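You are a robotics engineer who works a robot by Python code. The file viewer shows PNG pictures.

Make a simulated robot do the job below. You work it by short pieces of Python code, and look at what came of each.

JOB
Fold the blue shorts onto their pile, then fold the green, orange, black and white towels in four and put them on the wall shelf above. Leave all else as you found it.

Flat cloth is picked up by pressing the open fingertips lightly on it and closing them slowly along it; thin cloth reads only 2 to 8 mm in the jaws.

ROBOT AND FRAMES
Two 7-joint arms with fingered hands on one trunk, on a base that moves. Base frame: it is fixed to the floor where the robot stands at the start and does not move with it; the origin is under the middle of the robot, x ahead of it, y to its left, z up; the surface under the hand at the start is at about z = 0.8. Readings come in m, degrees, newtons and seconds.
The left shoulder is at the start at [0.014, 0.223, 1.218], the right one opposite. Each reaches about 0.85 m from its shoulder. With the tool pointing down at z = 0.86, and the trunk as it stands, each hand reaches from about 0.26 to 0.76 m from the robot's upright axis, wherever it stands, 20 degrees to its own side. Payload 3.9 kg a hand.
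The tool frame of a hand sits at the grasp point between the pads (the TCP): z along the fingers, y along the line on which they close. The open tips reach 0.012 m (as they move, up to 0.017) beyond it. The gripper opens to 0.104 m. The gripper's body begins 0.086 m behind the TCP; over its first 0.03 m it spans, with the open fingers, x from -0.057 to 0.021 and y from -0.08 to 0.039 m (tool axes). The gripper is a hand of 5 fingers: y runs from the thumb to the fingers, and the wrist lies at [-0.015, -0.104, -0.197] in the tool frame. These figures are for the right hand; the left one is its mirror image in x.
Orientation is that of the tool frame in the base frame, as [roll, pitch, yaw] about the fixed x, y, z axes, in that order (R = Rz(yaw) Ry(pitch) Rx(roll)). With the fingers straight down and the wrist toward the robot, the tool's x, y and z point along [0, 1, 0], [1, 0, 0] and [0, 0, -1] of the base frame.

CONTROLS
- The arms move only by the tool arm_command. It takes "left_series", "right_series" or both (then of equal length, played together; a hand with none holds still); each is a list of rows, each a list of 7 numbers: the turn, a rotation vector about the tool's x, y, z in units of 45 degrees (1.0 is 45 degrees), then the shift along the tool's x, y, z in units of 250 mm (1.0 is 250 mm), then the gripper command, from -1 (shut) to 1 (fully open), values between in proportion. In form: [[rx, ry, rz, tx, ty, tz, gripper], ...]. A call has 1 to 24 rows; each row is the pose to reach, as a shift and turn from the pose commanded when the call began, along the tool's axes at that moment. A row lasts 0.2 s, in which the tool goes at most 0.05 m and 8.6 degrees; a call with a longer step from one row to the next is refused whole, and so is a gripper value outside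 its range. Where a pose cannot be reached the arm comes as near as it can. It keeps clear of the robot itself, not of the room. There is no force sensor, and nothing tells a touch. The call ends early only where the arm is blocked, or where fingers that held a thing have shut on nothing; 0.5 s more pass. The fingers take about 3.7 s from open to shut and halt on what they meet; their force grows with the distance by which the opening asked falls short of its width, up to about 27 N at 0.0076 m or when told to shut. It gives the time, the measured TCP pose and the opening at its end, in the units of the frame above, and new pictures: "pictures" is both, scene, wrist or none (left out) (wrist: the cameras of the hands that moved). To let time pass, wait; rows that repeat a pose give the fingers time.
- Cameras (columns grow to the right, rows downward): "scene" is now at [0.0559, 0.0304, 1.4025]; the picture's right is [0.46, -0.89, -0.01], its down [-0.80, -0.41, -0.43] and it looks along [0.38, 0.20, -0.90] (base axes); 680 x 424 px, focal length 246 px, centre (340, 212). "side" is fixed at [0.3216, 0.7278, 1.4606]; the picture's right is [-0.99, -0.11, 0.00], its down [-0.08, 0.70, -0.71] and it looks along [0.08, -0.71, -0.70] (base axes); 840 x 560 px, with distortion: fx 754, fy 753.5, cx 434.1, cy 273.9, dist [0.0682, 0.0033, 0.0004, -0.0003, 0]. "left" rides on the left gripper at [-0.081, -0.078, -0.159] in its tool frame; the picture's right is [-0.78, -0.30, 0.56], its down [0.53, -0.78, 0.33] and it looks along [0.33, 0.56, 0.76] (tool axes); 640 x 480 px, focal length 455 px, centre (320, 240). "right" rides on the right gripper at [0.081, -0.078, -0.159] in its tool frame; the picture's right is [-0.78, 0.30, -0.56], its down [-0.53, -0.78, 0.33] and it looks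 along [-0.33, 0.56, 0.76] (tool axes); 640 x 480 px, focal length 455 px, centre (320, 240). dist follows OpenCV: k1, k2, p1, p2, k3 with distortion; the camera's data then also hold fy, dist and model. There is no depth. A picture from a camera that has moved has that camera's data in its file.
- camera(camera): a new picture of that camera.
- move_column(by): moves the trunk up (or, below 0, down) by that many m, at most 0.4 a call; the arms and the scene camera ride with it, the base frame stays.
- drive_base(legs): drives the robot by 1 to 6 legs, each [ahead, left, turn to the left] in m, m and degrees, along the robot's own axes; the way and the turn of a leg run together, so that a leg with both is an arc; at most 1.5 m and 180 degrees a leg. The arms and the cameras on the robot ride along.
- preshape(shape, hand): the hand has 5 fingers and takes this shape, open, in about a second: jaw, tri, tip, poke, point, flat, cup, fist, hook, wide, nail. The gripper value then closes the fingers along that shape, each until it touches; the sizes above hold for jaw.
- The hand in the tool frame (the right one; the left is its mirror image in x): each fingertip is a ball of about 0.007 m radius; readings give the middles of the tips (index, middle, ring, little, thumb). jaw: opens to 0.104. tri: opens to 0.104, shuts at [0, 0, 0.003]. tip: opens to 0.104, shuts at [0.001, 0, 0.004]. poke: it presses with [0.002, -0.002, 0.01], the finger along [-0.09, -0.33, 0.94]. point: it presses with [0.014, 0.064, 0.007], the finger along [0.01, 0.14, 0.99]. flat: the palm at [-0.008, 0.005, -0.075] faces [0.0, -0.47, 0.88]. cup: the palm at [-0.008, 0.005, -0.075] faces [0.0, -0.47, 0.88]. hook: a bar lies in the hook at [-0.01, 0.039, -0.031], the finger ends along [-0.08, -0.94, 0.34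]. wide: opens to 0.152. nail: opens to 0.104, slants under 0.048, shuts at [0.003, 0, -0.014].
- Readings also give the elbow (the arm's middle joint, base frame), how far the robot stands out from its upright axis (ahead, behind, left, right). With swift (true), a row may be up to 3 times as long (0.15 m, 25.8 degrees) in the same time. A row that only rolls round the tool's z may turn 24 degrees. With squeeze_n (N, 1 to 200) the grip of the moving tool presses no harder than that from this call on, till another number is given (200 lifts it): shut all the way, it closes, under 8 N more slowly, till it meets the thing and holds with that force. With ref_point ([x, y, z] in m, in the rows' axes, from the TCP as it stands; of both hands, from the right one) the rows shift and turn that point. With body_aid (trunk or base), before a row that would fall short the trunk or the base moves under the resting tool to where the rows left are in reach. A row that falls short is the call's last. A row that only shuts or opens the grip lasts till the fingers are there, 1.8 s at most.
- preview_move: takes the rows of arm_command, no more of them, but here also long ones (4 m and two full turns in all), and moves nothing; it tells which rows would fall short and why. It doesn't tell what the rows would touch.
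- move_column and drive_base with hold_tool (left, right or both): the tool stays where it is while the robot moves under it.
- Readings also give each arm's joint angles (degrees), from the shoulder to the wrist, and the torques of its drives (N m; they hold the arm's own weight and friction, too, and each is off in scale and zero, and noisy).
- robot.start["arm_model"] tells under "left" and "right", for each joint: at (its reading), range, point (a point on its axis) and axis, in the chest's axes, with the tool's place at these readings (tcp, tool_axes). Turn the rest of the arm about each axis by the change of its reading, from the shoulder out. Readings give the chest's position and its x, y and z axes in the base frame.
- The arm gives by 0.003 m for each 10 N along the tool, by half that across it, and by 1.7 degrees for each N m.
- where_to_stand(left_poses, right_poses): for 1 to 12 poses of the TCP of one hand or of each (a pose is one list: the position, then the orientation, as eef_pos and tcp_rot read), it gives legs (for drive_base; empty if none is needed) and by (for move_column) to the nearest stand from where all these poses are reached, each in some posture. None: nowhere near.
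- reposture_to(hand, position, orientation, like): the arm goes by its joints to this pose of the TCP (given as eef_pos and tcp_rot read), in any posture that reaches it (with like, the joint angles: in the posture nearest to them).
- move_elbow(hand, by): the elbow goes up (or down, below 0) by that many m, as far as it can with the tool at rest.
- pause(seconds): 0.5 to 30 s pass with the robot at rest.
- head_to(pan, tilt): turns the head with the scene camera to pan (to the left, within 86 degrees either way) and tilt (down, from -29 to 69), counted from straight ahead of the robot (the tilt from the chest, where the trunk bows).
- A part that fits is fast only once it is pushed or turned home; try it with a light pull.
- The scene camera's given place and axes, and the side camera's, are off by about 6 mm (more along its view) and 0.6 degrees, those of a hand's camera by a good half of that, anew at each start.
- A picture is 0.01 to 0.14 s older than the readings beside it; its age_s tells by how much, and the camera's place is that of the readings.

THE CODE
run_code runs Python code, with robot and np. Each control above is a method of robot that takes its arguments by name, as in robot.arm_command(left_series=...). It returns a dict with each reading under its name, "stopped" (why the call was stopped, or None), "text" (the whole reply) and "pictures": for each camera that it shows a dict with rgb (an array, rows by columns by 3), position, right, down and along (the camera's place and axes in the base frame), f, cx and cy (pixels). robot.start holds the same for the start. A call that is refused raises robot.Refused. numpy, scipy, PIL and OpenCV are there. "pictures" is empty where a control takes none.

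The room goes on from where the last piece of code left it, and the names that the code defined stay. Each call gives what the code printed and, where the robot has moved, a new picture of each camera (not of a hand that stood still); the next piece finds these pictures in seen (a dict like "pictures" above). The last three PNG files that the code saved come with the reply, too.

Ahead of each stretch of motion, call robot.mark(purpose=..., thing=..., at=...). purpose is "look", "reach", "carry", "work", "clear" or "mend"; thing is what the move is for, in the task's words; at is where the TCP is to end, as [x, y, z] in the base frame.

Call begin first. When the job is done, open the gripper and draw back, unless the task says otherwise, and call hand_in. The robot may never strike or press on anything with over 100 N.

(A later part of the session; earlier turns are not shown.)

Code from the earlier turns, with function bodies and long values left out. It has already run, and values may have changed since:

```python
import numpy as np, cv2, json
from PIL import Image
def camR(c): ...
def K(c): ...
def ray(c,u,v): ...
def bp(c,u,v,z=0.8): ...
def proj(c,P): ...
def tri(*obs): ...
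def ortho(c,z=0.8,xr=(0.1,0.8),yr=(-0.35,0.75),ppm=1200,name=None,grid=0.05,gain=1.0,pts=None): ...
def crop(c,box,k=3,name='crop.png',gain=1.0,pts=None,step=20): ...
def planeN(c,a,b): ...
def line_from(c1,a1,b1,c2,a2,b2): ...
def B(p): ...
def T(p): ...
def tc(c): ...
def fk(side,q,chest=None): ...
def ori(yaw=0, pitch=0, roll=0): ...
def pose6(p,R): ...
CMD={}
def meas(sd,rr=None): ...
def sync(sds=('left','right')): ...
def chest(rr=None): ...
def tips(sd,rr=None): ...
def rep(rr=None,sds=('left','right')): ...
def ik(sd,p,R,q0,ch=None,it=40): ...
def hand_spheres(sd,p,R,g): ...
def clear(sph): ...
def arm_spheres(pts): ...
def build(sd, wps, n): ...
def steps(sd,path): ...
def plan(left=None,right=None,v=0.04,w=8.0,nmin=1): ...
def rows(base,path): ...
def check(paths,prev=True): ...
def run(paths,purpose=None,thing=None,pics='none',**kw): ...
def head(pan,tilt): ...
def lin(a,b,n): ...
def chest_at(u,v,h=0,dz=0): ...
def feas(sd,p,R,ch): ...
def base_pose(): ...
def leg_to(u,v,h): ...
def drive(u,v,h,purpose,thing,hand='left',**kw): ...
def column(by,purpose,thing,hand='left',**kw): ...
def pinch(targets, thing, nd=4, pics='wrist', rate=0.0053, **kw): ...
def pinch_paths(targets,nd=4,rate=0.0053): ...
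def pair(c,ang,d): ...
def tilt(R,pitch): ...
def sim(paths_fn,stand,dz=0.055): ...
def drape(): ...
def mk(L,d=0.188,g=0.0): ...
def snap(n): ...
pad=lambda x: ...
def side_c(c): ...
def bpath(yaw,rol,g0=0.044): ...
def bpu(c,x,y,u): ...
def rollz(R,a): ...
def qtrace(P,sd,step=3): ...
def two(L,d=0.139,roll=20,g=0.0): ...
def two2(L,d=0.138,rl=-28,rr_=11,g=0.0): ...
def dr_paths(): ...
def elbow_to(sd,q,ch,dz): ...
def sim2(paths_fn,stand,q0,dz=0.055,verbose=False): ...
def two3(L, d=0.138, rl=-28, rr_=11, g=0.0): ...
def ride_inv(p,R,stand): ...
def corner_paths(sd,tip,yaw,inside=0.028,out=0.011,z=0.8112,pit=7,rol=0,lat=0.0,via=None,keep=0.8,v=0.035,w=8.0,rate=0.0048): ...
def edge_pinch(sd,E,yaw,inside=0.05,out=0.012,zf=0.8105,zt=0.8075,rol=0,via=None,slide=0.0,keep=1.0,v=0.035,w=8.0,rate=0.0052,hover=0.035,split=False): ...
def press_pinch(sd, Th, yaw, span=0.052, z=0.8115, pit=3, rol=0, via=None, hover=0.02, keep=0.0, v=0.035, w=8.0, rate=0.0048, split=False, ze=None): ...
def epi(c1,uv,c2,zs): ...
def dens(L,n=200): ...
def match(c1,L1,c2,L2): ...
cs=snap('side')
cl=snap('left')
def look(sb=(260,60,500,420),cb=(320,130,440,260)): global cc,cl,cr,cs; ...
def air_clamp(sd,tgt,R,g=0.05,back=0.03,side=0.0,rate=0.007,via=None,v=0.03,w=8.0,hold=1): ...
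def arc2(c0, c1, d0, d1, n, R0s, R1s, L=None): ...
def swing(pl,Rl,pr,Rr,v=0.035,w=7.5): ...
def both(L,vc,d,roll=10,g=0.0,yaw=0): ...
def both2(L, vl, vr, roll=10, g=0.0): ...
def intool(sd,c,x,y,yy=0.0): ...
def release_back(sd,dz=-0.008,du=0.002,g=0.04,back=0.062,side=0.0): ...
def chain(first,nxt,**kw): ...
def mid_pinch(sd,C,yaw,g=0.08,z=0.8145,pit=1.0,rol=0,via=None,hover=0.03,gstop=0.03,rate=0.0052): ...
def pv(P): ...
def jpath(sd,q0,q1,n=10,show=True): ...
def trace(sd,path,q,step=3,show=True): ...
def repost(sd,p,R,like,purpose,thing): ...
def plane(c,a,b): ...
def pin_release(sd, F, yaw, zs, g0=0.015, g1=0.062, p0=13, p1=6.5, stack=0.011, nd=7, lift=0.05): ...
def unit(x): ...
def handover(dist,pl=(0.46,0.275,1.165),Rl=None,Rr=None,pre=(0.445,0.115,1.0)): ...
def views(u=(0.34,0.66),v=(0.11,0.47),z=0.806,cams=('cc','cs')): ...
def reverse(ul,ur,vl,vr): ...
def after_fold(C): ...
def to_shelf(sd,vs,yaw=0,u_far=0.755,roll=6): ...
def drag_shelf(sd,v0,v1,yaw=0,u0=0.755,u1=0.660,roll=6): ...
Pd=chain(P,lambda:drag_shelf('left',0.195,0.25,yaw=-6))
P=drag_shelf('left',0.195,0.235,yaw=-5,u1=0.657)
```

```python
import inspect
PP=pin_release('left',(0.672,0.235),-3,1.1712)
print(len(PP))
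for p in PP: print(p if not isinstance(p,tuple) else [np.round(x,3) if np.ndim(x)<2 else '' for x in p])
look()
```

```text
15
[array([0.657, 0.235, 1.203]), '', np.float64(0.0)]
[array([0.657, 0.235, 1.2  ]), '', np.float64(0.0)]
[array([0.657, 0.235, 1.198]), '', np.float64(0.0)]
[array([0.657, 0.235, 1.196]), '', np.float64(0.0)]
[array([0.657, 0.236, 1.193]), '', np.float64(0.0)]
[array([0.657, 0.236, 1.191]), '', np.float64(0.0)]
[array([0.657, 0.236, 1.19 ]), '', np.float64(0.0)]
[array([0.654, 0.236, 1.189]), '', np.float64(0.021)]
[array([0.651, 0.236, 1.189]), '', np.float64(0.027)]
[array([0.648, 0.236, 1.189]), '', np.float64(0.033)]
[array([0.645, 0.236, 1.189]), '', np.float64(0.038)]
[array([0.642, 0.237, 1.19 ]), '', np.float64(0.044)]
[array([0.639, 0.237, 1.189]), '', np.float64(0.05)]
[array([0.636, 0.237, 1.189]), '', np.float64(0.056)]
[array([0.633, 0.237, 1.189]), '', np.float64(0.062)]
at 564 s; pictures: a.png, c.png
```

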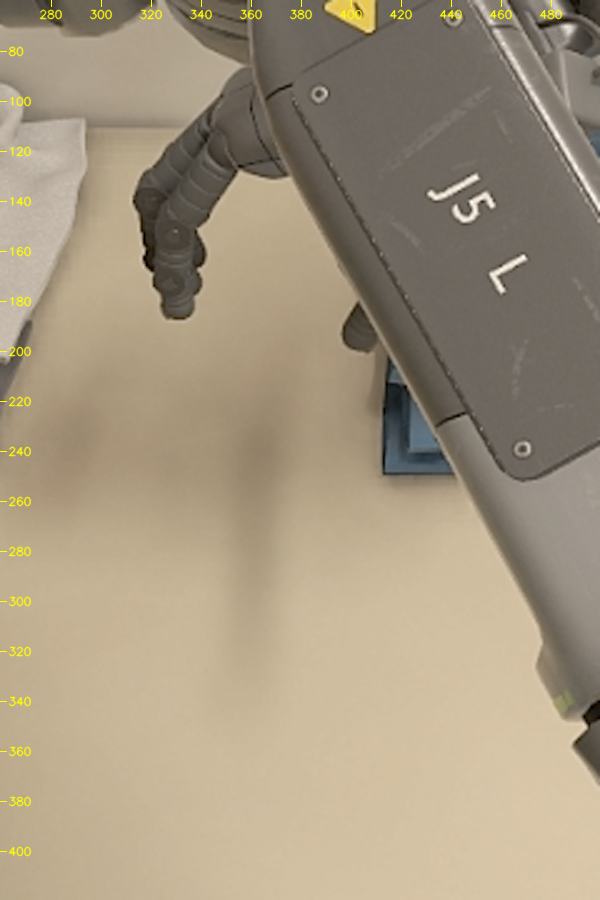

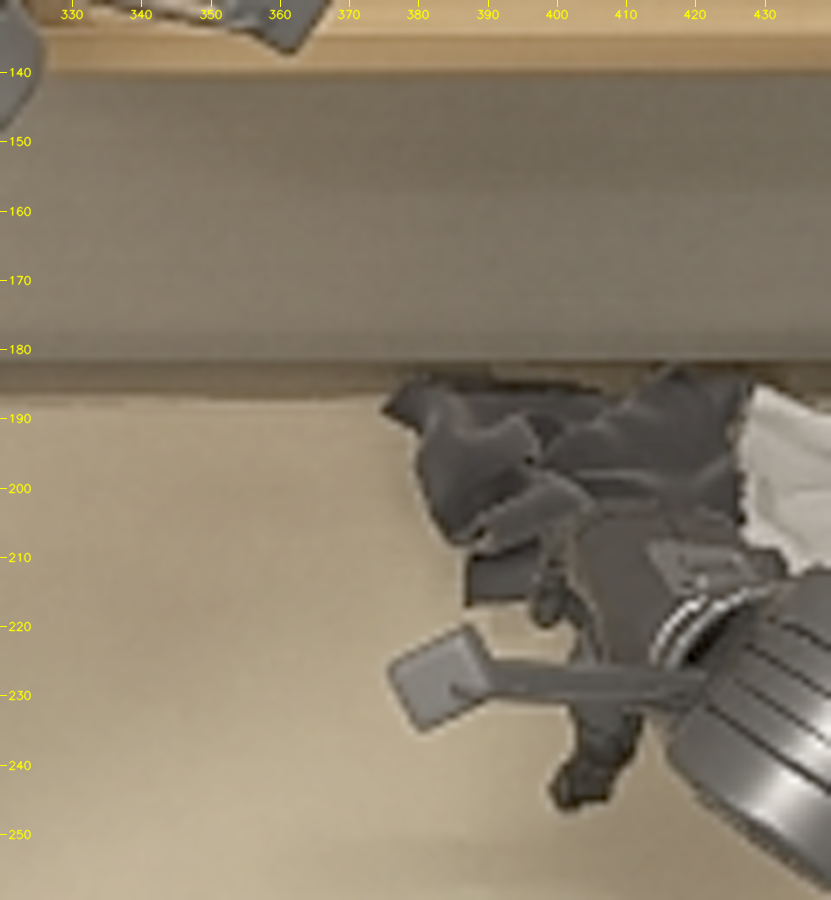

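```python
check({'left':PP})
from PIL import Image
Image.fromarray(cl['rgb']).resize((1280,960)).save('a.png')
Image.fromarray(cs['rgb']).resize((1360,848)).save('c.png')
```

```text
left 15 rows ikerr 0.0001 q [ 78.   5. -46.  67.  29. -88.  36.] elbow [0.317 0.438 1.221] {'shelf': (0.034, 'th')}
preview: every row is in reach
left fingertips at the last pose, as now bent (base frame): [[0.614, 0.302, 1.187], [0.615, 0.319, 1.187], [0.609, 0.336, 1.189], [0.607, 0.35, 1.202], [0.591, 0.31, 1.187]]
at 564 s; pictures: scene, side, a.png, c.png
```

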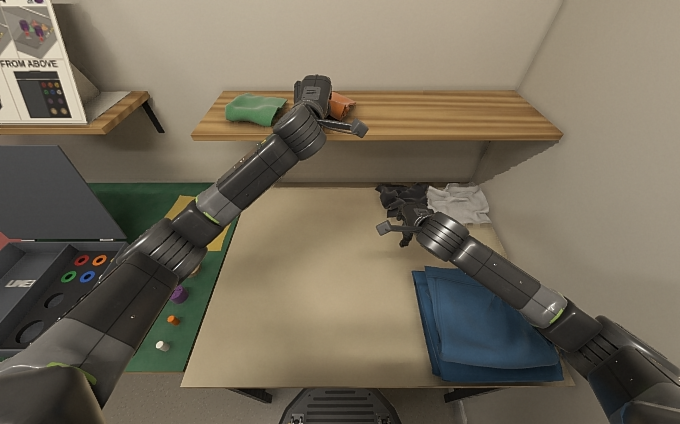

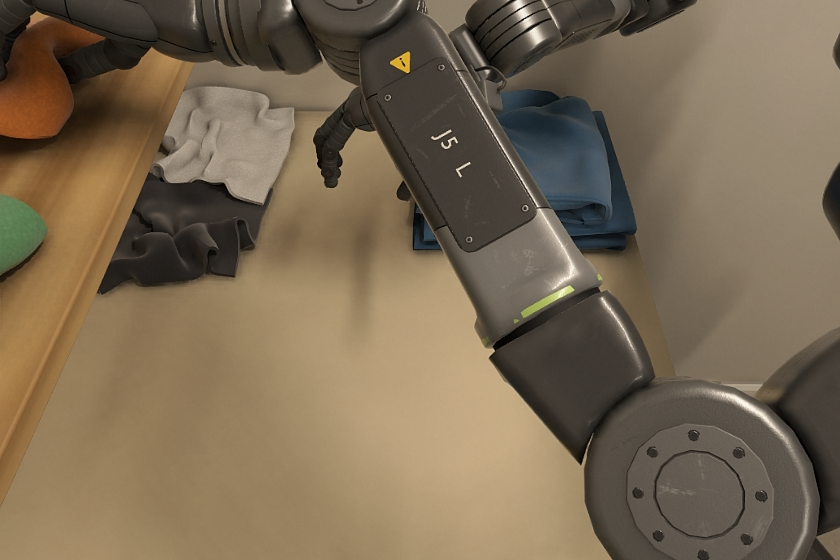

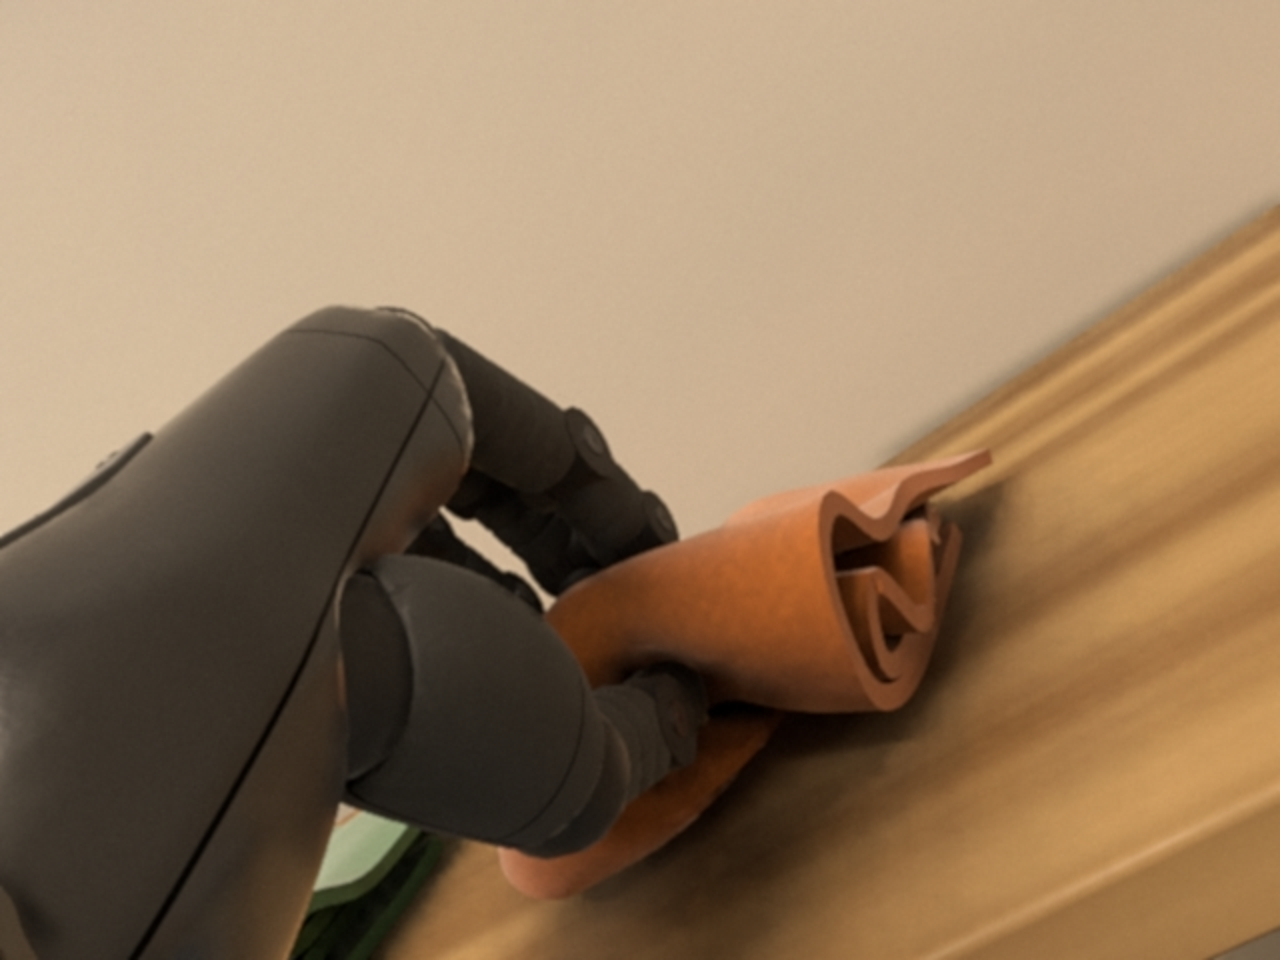

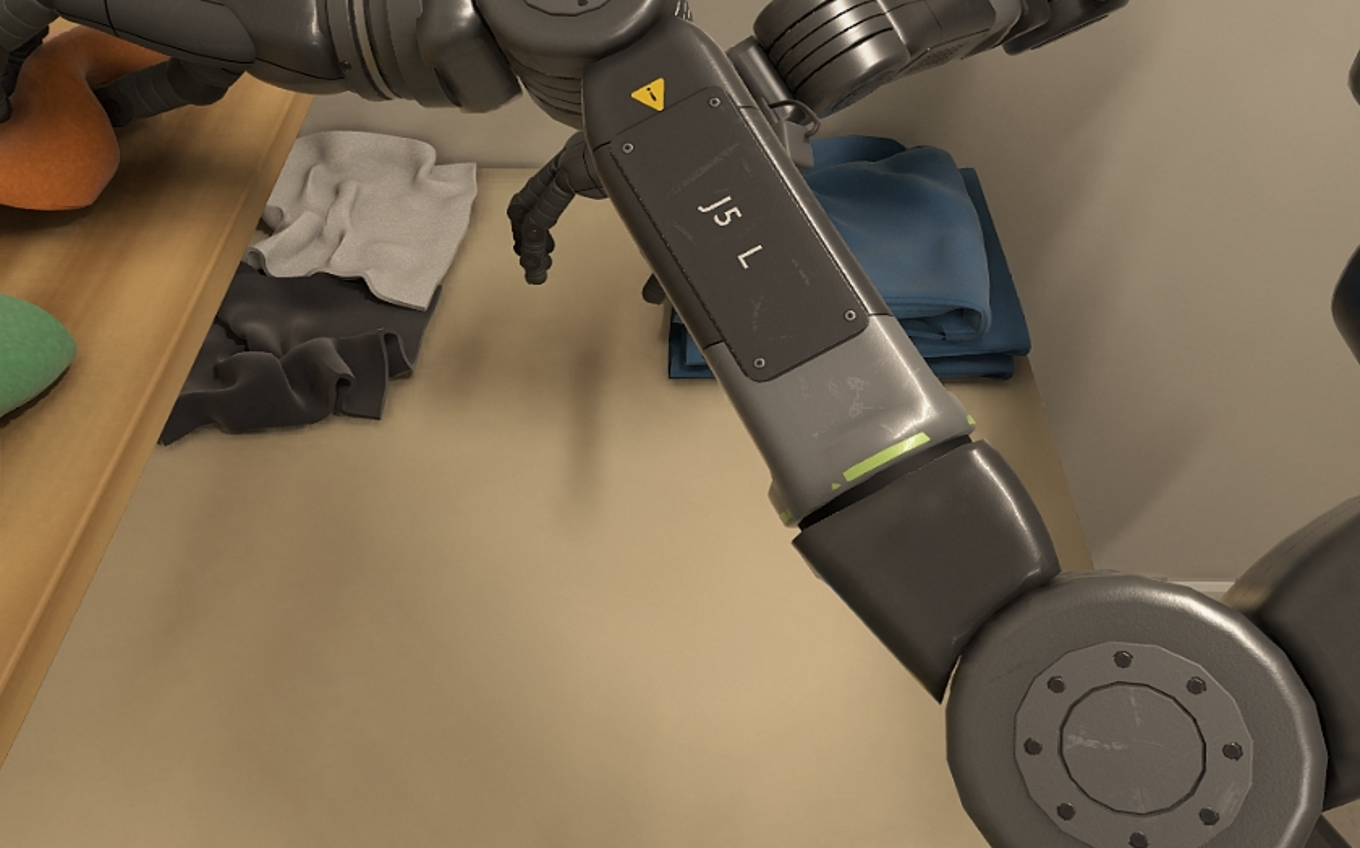

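```python
run({'left':PP[:7]},'carry','orange towel')
rep(sds=('left',));print(tips('left').round(4))
cl=snap('left');cs=snap('side');cc=snap('scene')
Image.fromarray(cl['rgb']).resize((1280,960)).save('a.png')
crop(cc,(210,60,400,160),6,'c.png')
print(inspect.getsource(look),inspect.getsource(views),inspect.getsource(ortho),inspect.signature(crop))
```

```text
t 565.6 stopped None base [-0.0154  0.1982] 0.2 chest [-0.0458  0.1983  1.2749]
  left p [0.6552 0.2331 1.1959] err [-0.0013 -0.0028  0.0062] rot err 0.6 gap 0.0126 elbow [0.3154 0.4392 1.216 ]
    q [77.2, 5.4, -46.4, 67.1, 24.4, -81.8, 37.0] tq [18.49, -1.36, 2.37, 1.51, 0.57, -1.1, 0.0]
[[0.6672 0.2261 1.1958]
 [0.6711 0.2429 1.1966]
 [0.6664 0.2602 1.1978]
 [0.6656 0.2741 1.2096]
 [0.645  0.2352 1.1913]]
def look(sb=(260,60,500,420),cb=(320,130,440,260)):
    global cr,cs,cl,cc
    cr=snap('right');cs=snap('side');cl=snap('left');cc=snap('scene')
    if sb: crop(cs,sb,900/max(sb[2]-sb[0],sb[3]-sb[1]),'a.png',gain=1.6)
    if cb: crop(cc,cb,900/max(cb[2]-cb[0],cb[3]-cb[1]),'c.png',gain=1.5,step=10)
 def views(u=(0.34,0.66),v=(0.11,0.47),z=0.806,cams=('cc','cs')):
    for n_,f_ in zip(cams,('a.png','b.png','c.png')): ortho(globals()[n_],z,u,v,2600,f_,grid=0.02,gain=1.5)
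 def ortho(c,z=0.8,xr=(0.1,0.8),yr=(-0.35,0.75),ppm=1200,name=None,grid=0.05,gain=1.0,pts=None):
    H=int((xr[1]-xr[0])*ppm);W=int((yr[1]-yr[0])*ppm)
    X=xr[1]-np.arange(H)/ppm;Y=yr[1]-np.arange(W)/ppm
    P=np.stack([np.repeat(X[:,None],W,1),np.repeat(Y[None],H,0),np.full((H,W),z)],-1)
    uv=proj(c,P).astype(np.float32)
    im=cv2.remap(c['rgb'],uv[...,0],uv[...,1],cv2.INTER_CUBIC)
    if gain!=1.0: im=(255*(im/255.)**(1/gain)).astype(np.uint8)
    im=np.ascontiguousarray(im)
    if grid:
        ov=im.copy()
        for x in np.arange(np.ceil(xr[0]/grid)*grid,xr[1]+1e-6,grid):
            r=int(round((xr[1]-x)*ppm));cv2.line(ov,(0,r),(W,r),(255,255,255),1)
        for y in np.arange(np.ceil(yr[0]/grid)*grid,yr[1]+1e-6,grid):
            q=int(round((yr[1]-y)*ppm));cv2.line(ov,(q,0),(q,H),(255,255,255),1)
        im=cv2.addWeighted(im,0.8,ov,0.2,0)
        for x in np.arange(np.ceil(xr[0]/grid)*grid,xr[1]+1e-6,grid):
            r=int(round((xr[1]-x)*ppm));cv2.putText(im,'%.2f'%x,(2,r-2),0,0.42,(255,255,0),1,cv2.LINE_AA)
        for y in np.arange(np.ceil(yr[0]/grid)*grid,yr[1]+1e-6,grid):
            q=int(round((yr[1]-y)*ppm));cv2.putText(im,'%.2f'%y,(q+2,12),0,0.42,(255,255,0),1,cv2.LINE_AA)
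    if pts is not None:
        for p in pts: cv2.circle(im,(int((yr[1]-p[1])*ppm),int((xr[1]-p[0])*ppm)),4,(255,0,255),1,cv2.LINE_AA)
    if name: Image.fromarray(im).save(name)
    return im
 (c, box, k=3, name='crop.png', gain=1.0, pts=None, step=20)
at 566 s; pictures: scene, left, side, a.png, c.png
```

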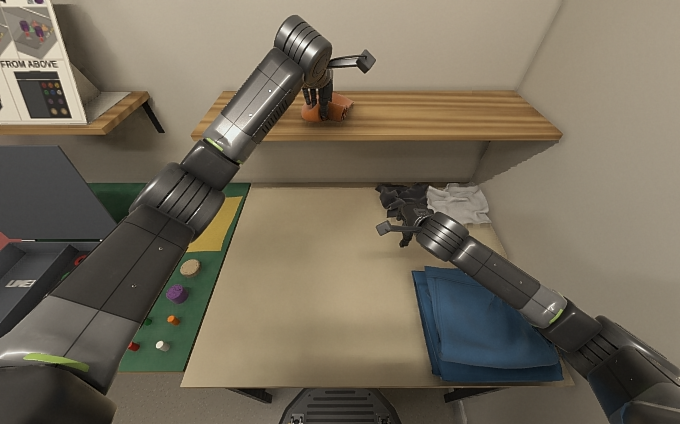

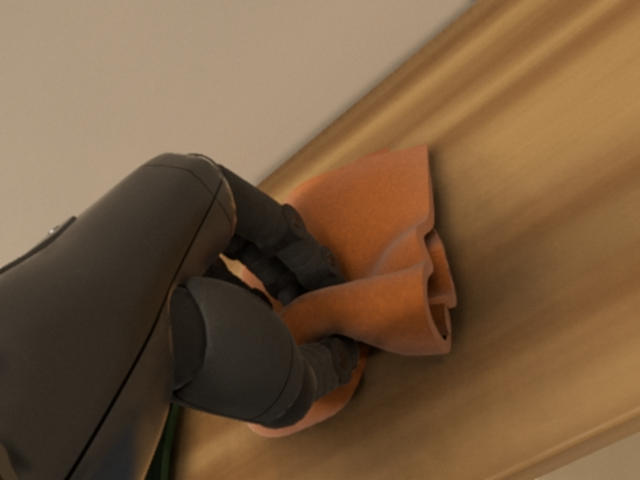

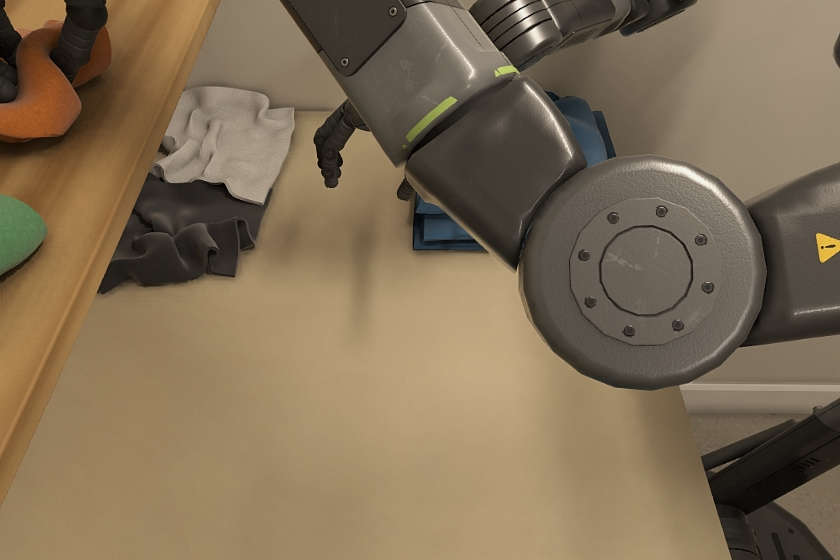

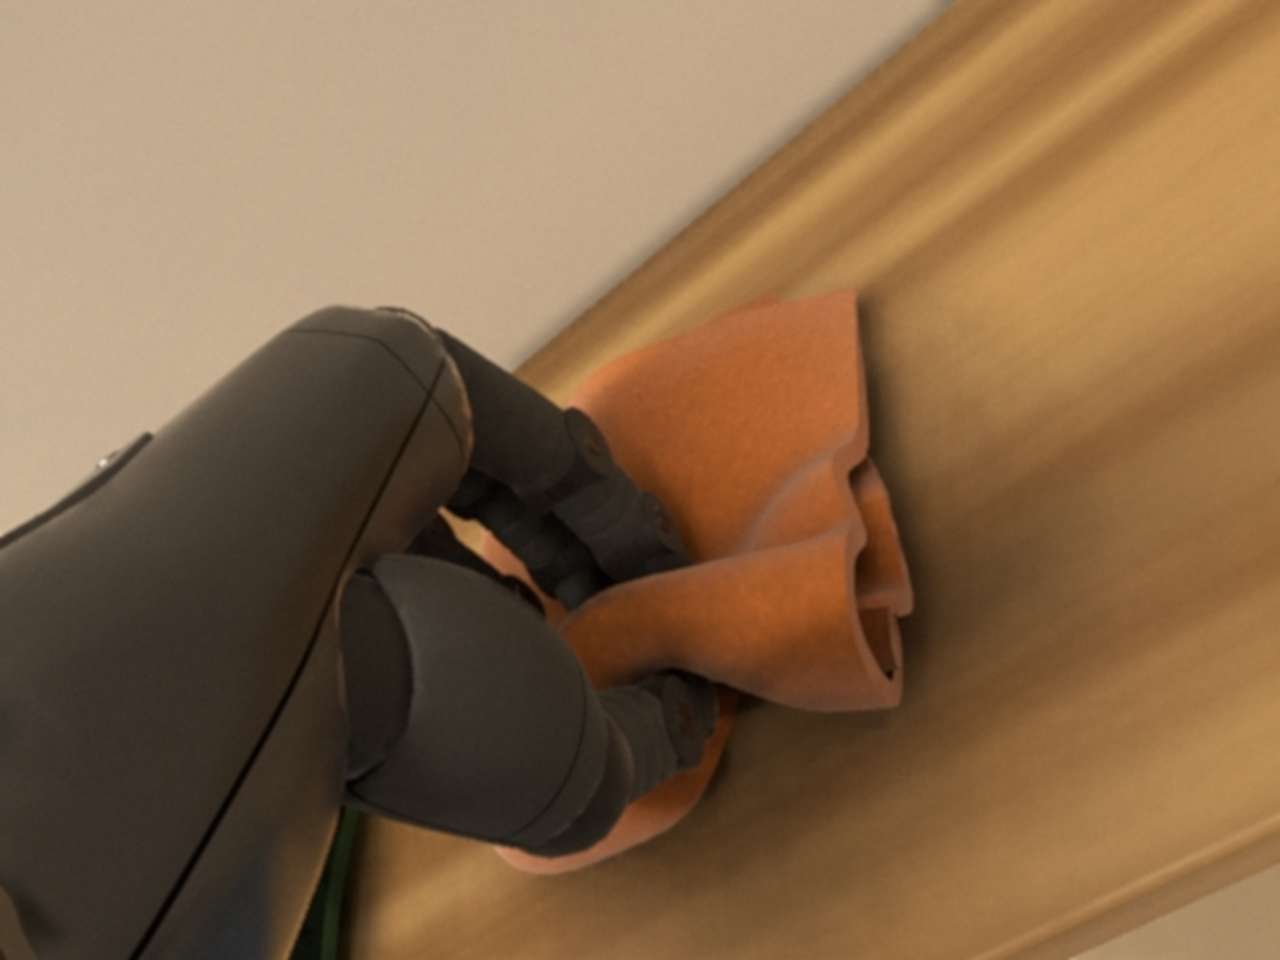

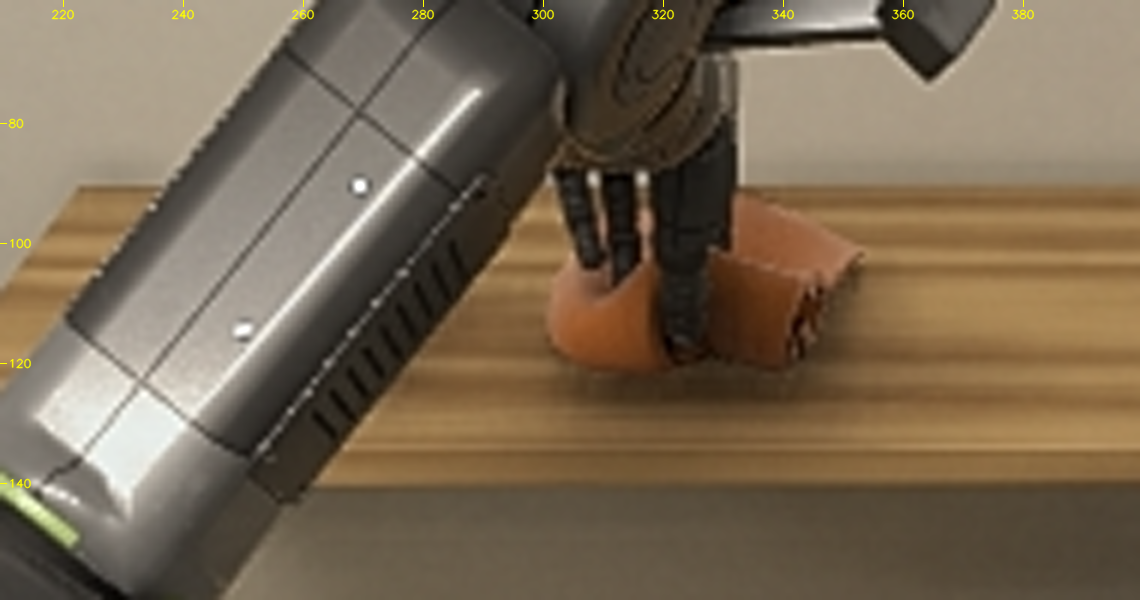

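```python
PP=pin_release('left',(0.670,0.234),-3,1.1755)
run({'left':PP[7:]},'clear','orange towel')
rep(sds=('left',));print(tips('left').round(4))
cl=snap('left');cs=snap('side');cc=snap('scene')
Image.fromarray(cl['rgb']).resize((1280,960)).save('a.png')
crop(cc,(210,60,400,160),6,'c.png')
```

```text
t 567.8 stopped None base [-0.0154  0.1982] 0.2 chest [-0.0457  0.1985  1.2748]
  left p [0.6291 0.233  1.1951] err [-0.0023 -0.003   0.002 ] rot err 0.4 gap 0.0673 elbow [0.3162 0.4371 1.222 ]
    q [78.1, 5.0, -44.9, 67.9, 28.4, -89.3, 35.9] tq [23.92, -0.31, 4.32, 3.87, -0.47, 0.54, 0.05]
[[0.673  0.2244 1.1959]
 [0.6735 0.2416 1.1969]
 [0.6735 0.2579 1.2006]
 [0.6714 0.2742 1.2123]
 [0.5907 0.2345 1.1881]]
at 568 s; pictures: scene, left, side, a.png, c.png
```

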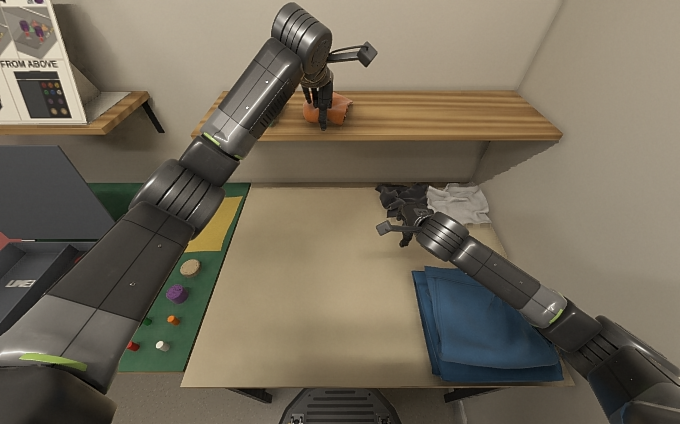

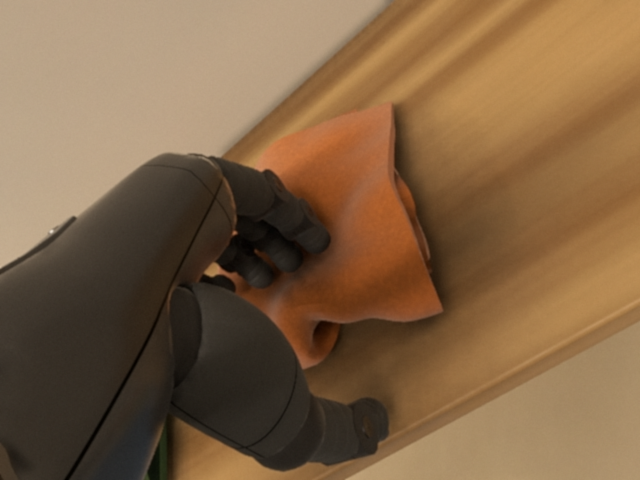

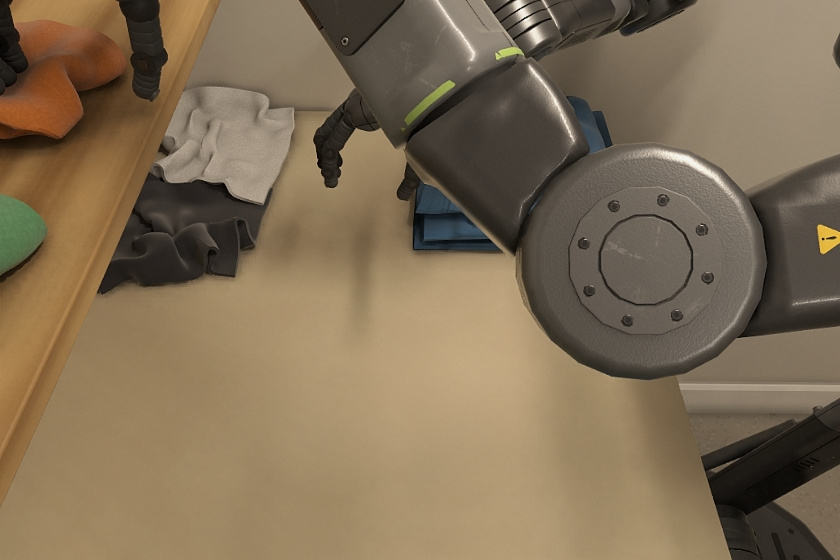

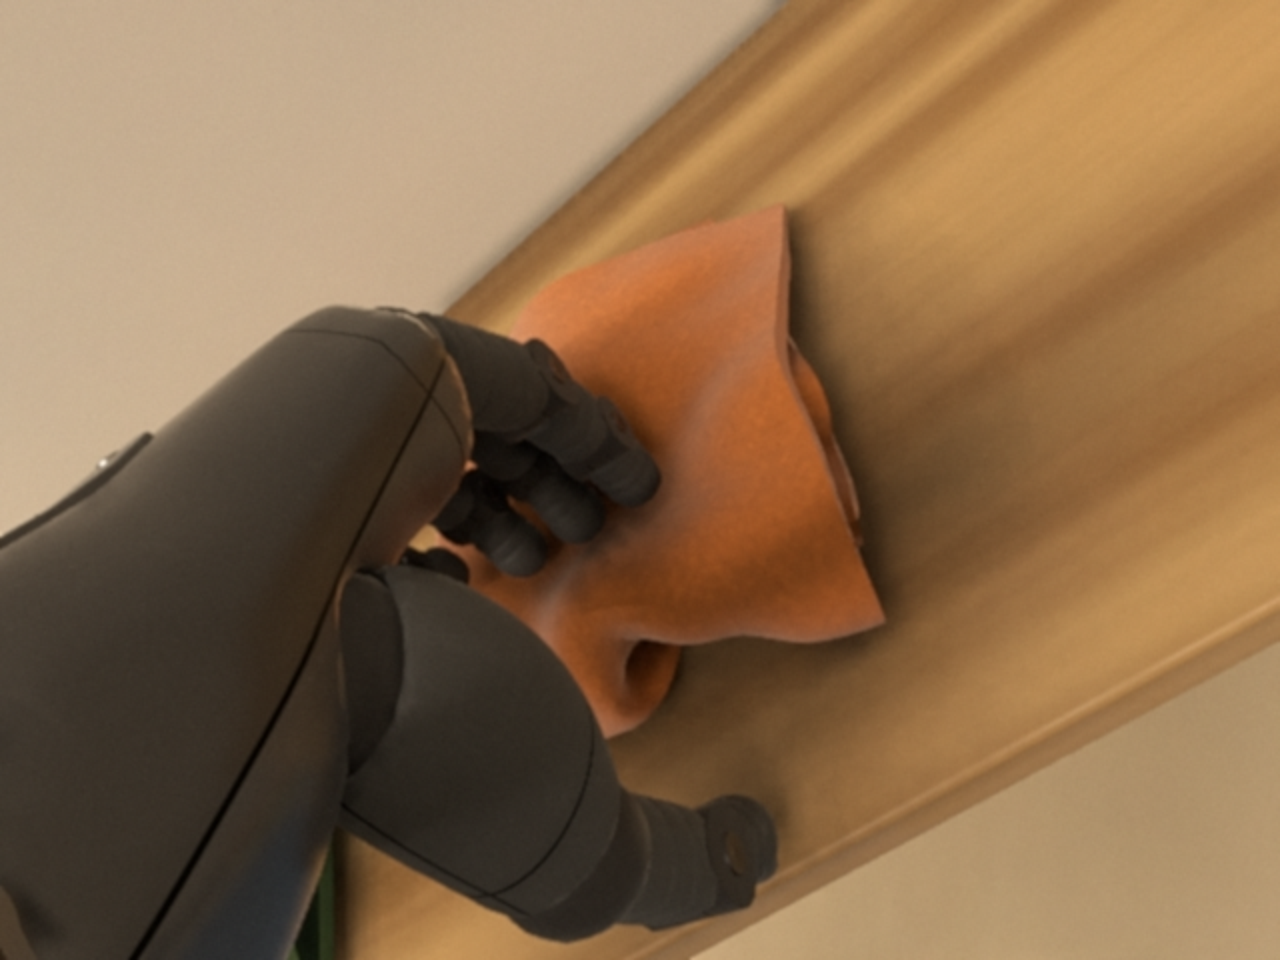

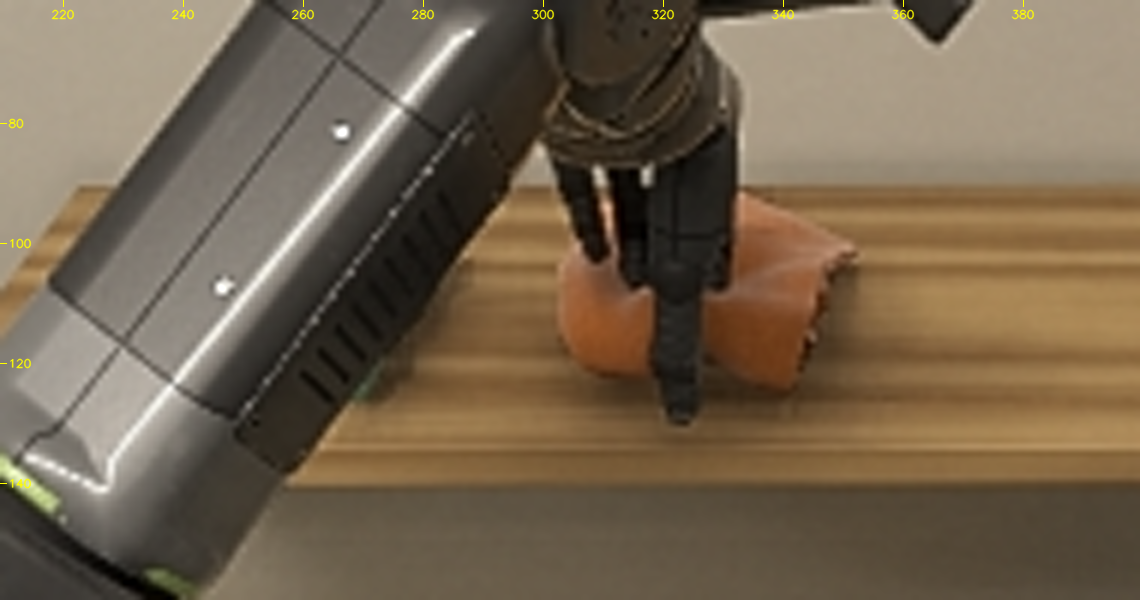

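```python
p,R,g=CMD['left']
P=plan(left=[(p+[0,0,0.03],R,g),(p+[-0.03,0,0.075],ori(-3,14,0),g)],v=0.025)
check(P,prev=False)
run(P,'clear','orange towel')
rep(sds=('left',))
cl=snap('left');cs=snap('side');cc=snap('scene')
Image.fromarray(cl['rgb']).resize((1280,960)).save('a.png')
ortho(cl,1.18,(0.58,0.82),(0.12,0.38),3400,'b.png',grid=0.02,gain=1.3)
crop(cc,(210,60,400,160),6,'c.png');
```

```text
left 5 rows ikerr 0.0002 q [ 81.   7. -44.  79.  27. -95.  39.] elbow [0.318 0.449 1.241] {'shelf': (0.069, 'f')}
t 569.5 stopped None base [-0.0154  0.1982] 0.2 chest [-0.0454  0.1987  1.2756]
  left p [0.5999 0.2342 1.2685] err [-0.0014 -0.0018  0.0004] rot err 0.2 gap 0.0615 elbow [0.3183 0.455  1.247 ]
    q [82.3, 8.1, -45.7, 79.3, 29.0, -94.9, 40.4] tq [26.23, -1.44, 5.81, 2.81, -0.72, 1.16, -0.03]
at 569 s; pictures: scene, left, side, a.png, b.png, c.png
```

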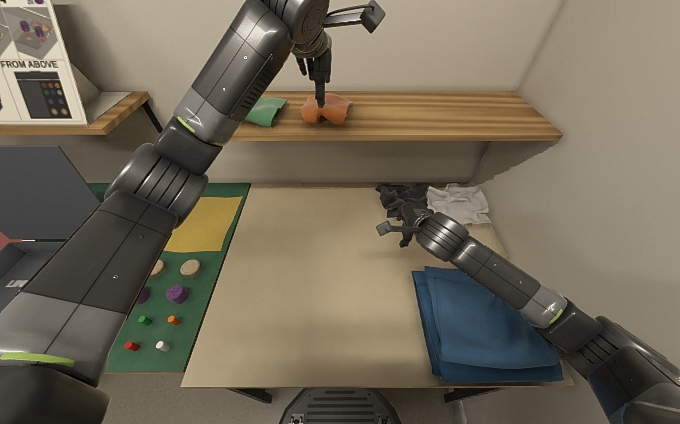

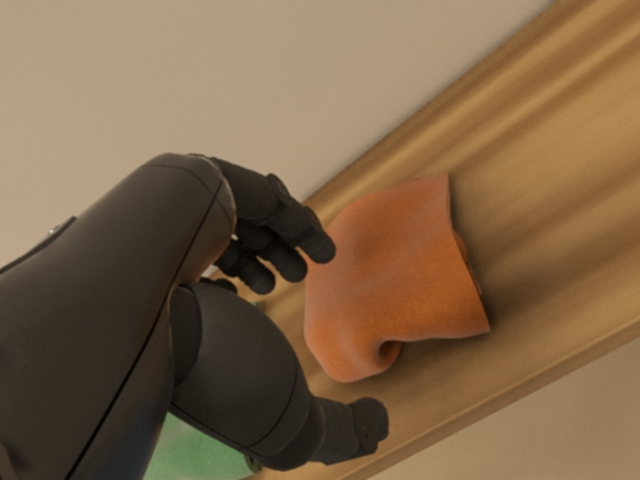

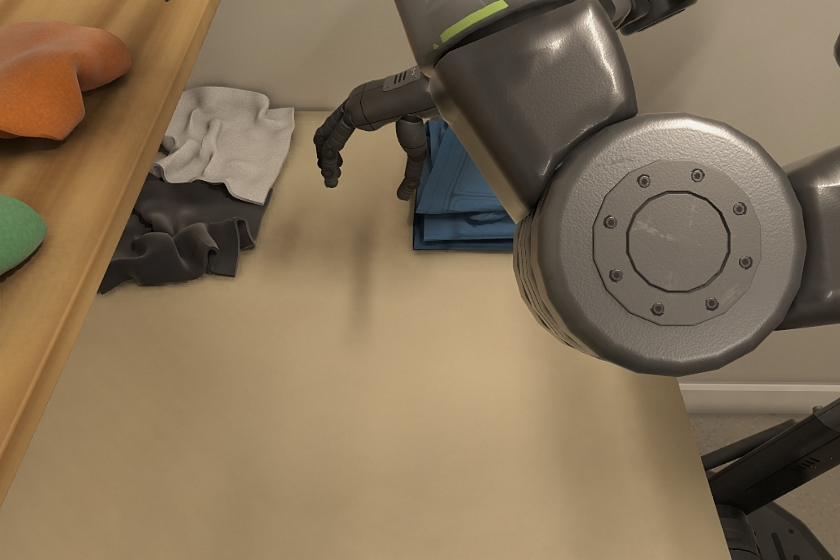

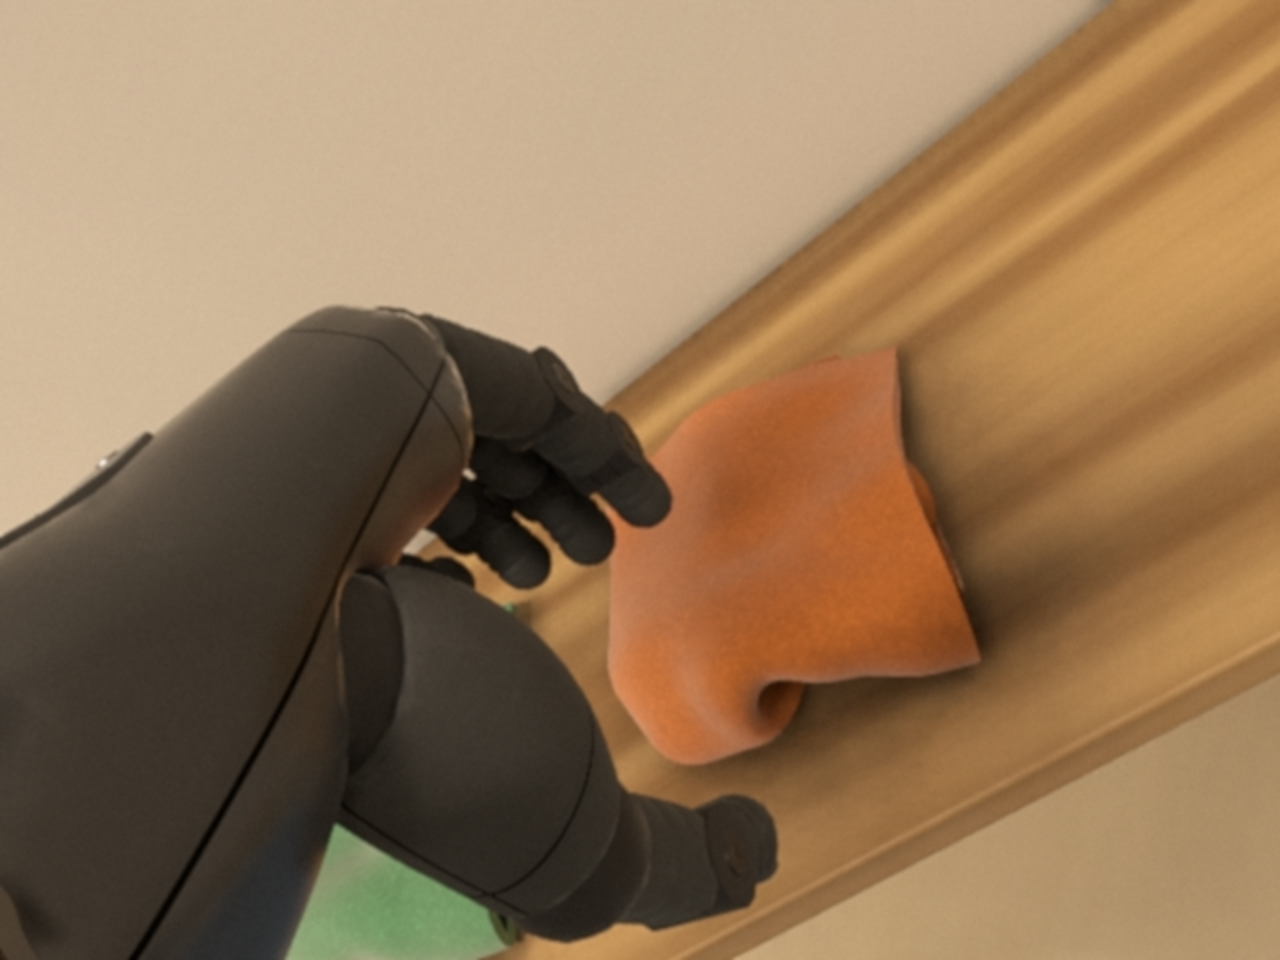

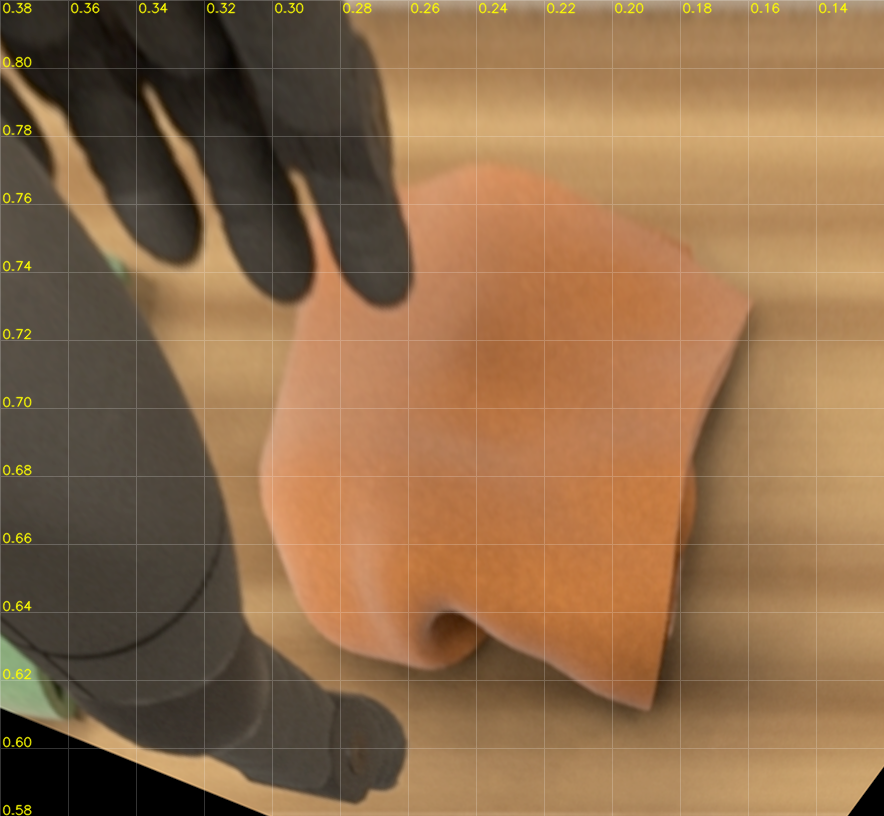

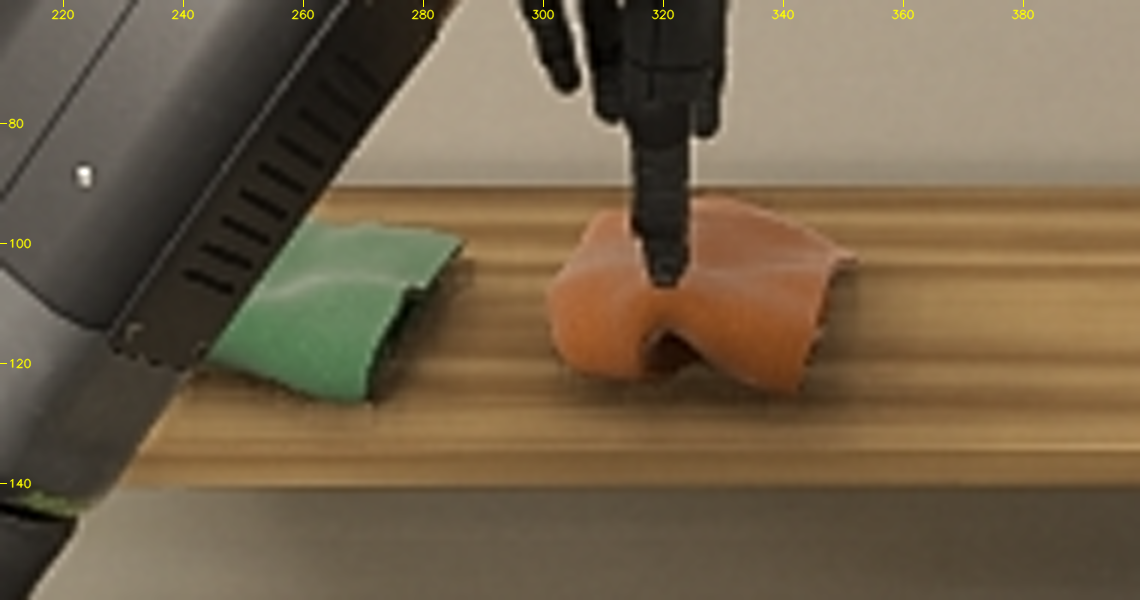

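```python
crop(cs,(0,0,200,300),4,'a.png',gain=1.4)
crop(cl,(280,150,520,400),4,'b.png',gain=1.5)
crop(cc,(290,85,365,135),14,'c.png',gain=1.5,step=10)
print('cave top',tri((cl,385,341),(cc,320,114.5)))
print('front right',tri((cl,488,331),(cc,342,124.5)))
print('far right',tri((cl,447,176),(cc,352.5,102.5)))
print(cl['position'],cc['position'],cs['position'])
```

```text
cave top (array([0.6318, 0.2449, 1.1942]), [0.0034, 0.0034])
front right (array([0.6116, 0.1925, 1.1804]), [0.0023, 0.0023])
far right (array([0.7279, 0.1628, 1.1817]), [0.0028, 0.0028])
[0.4811 0.1597 1.4035] [0.0578 0.1986 1.4811] [0.4043 0.6853 1.4606]
at 569 s; pictures: a.png, b.png, c.png
```

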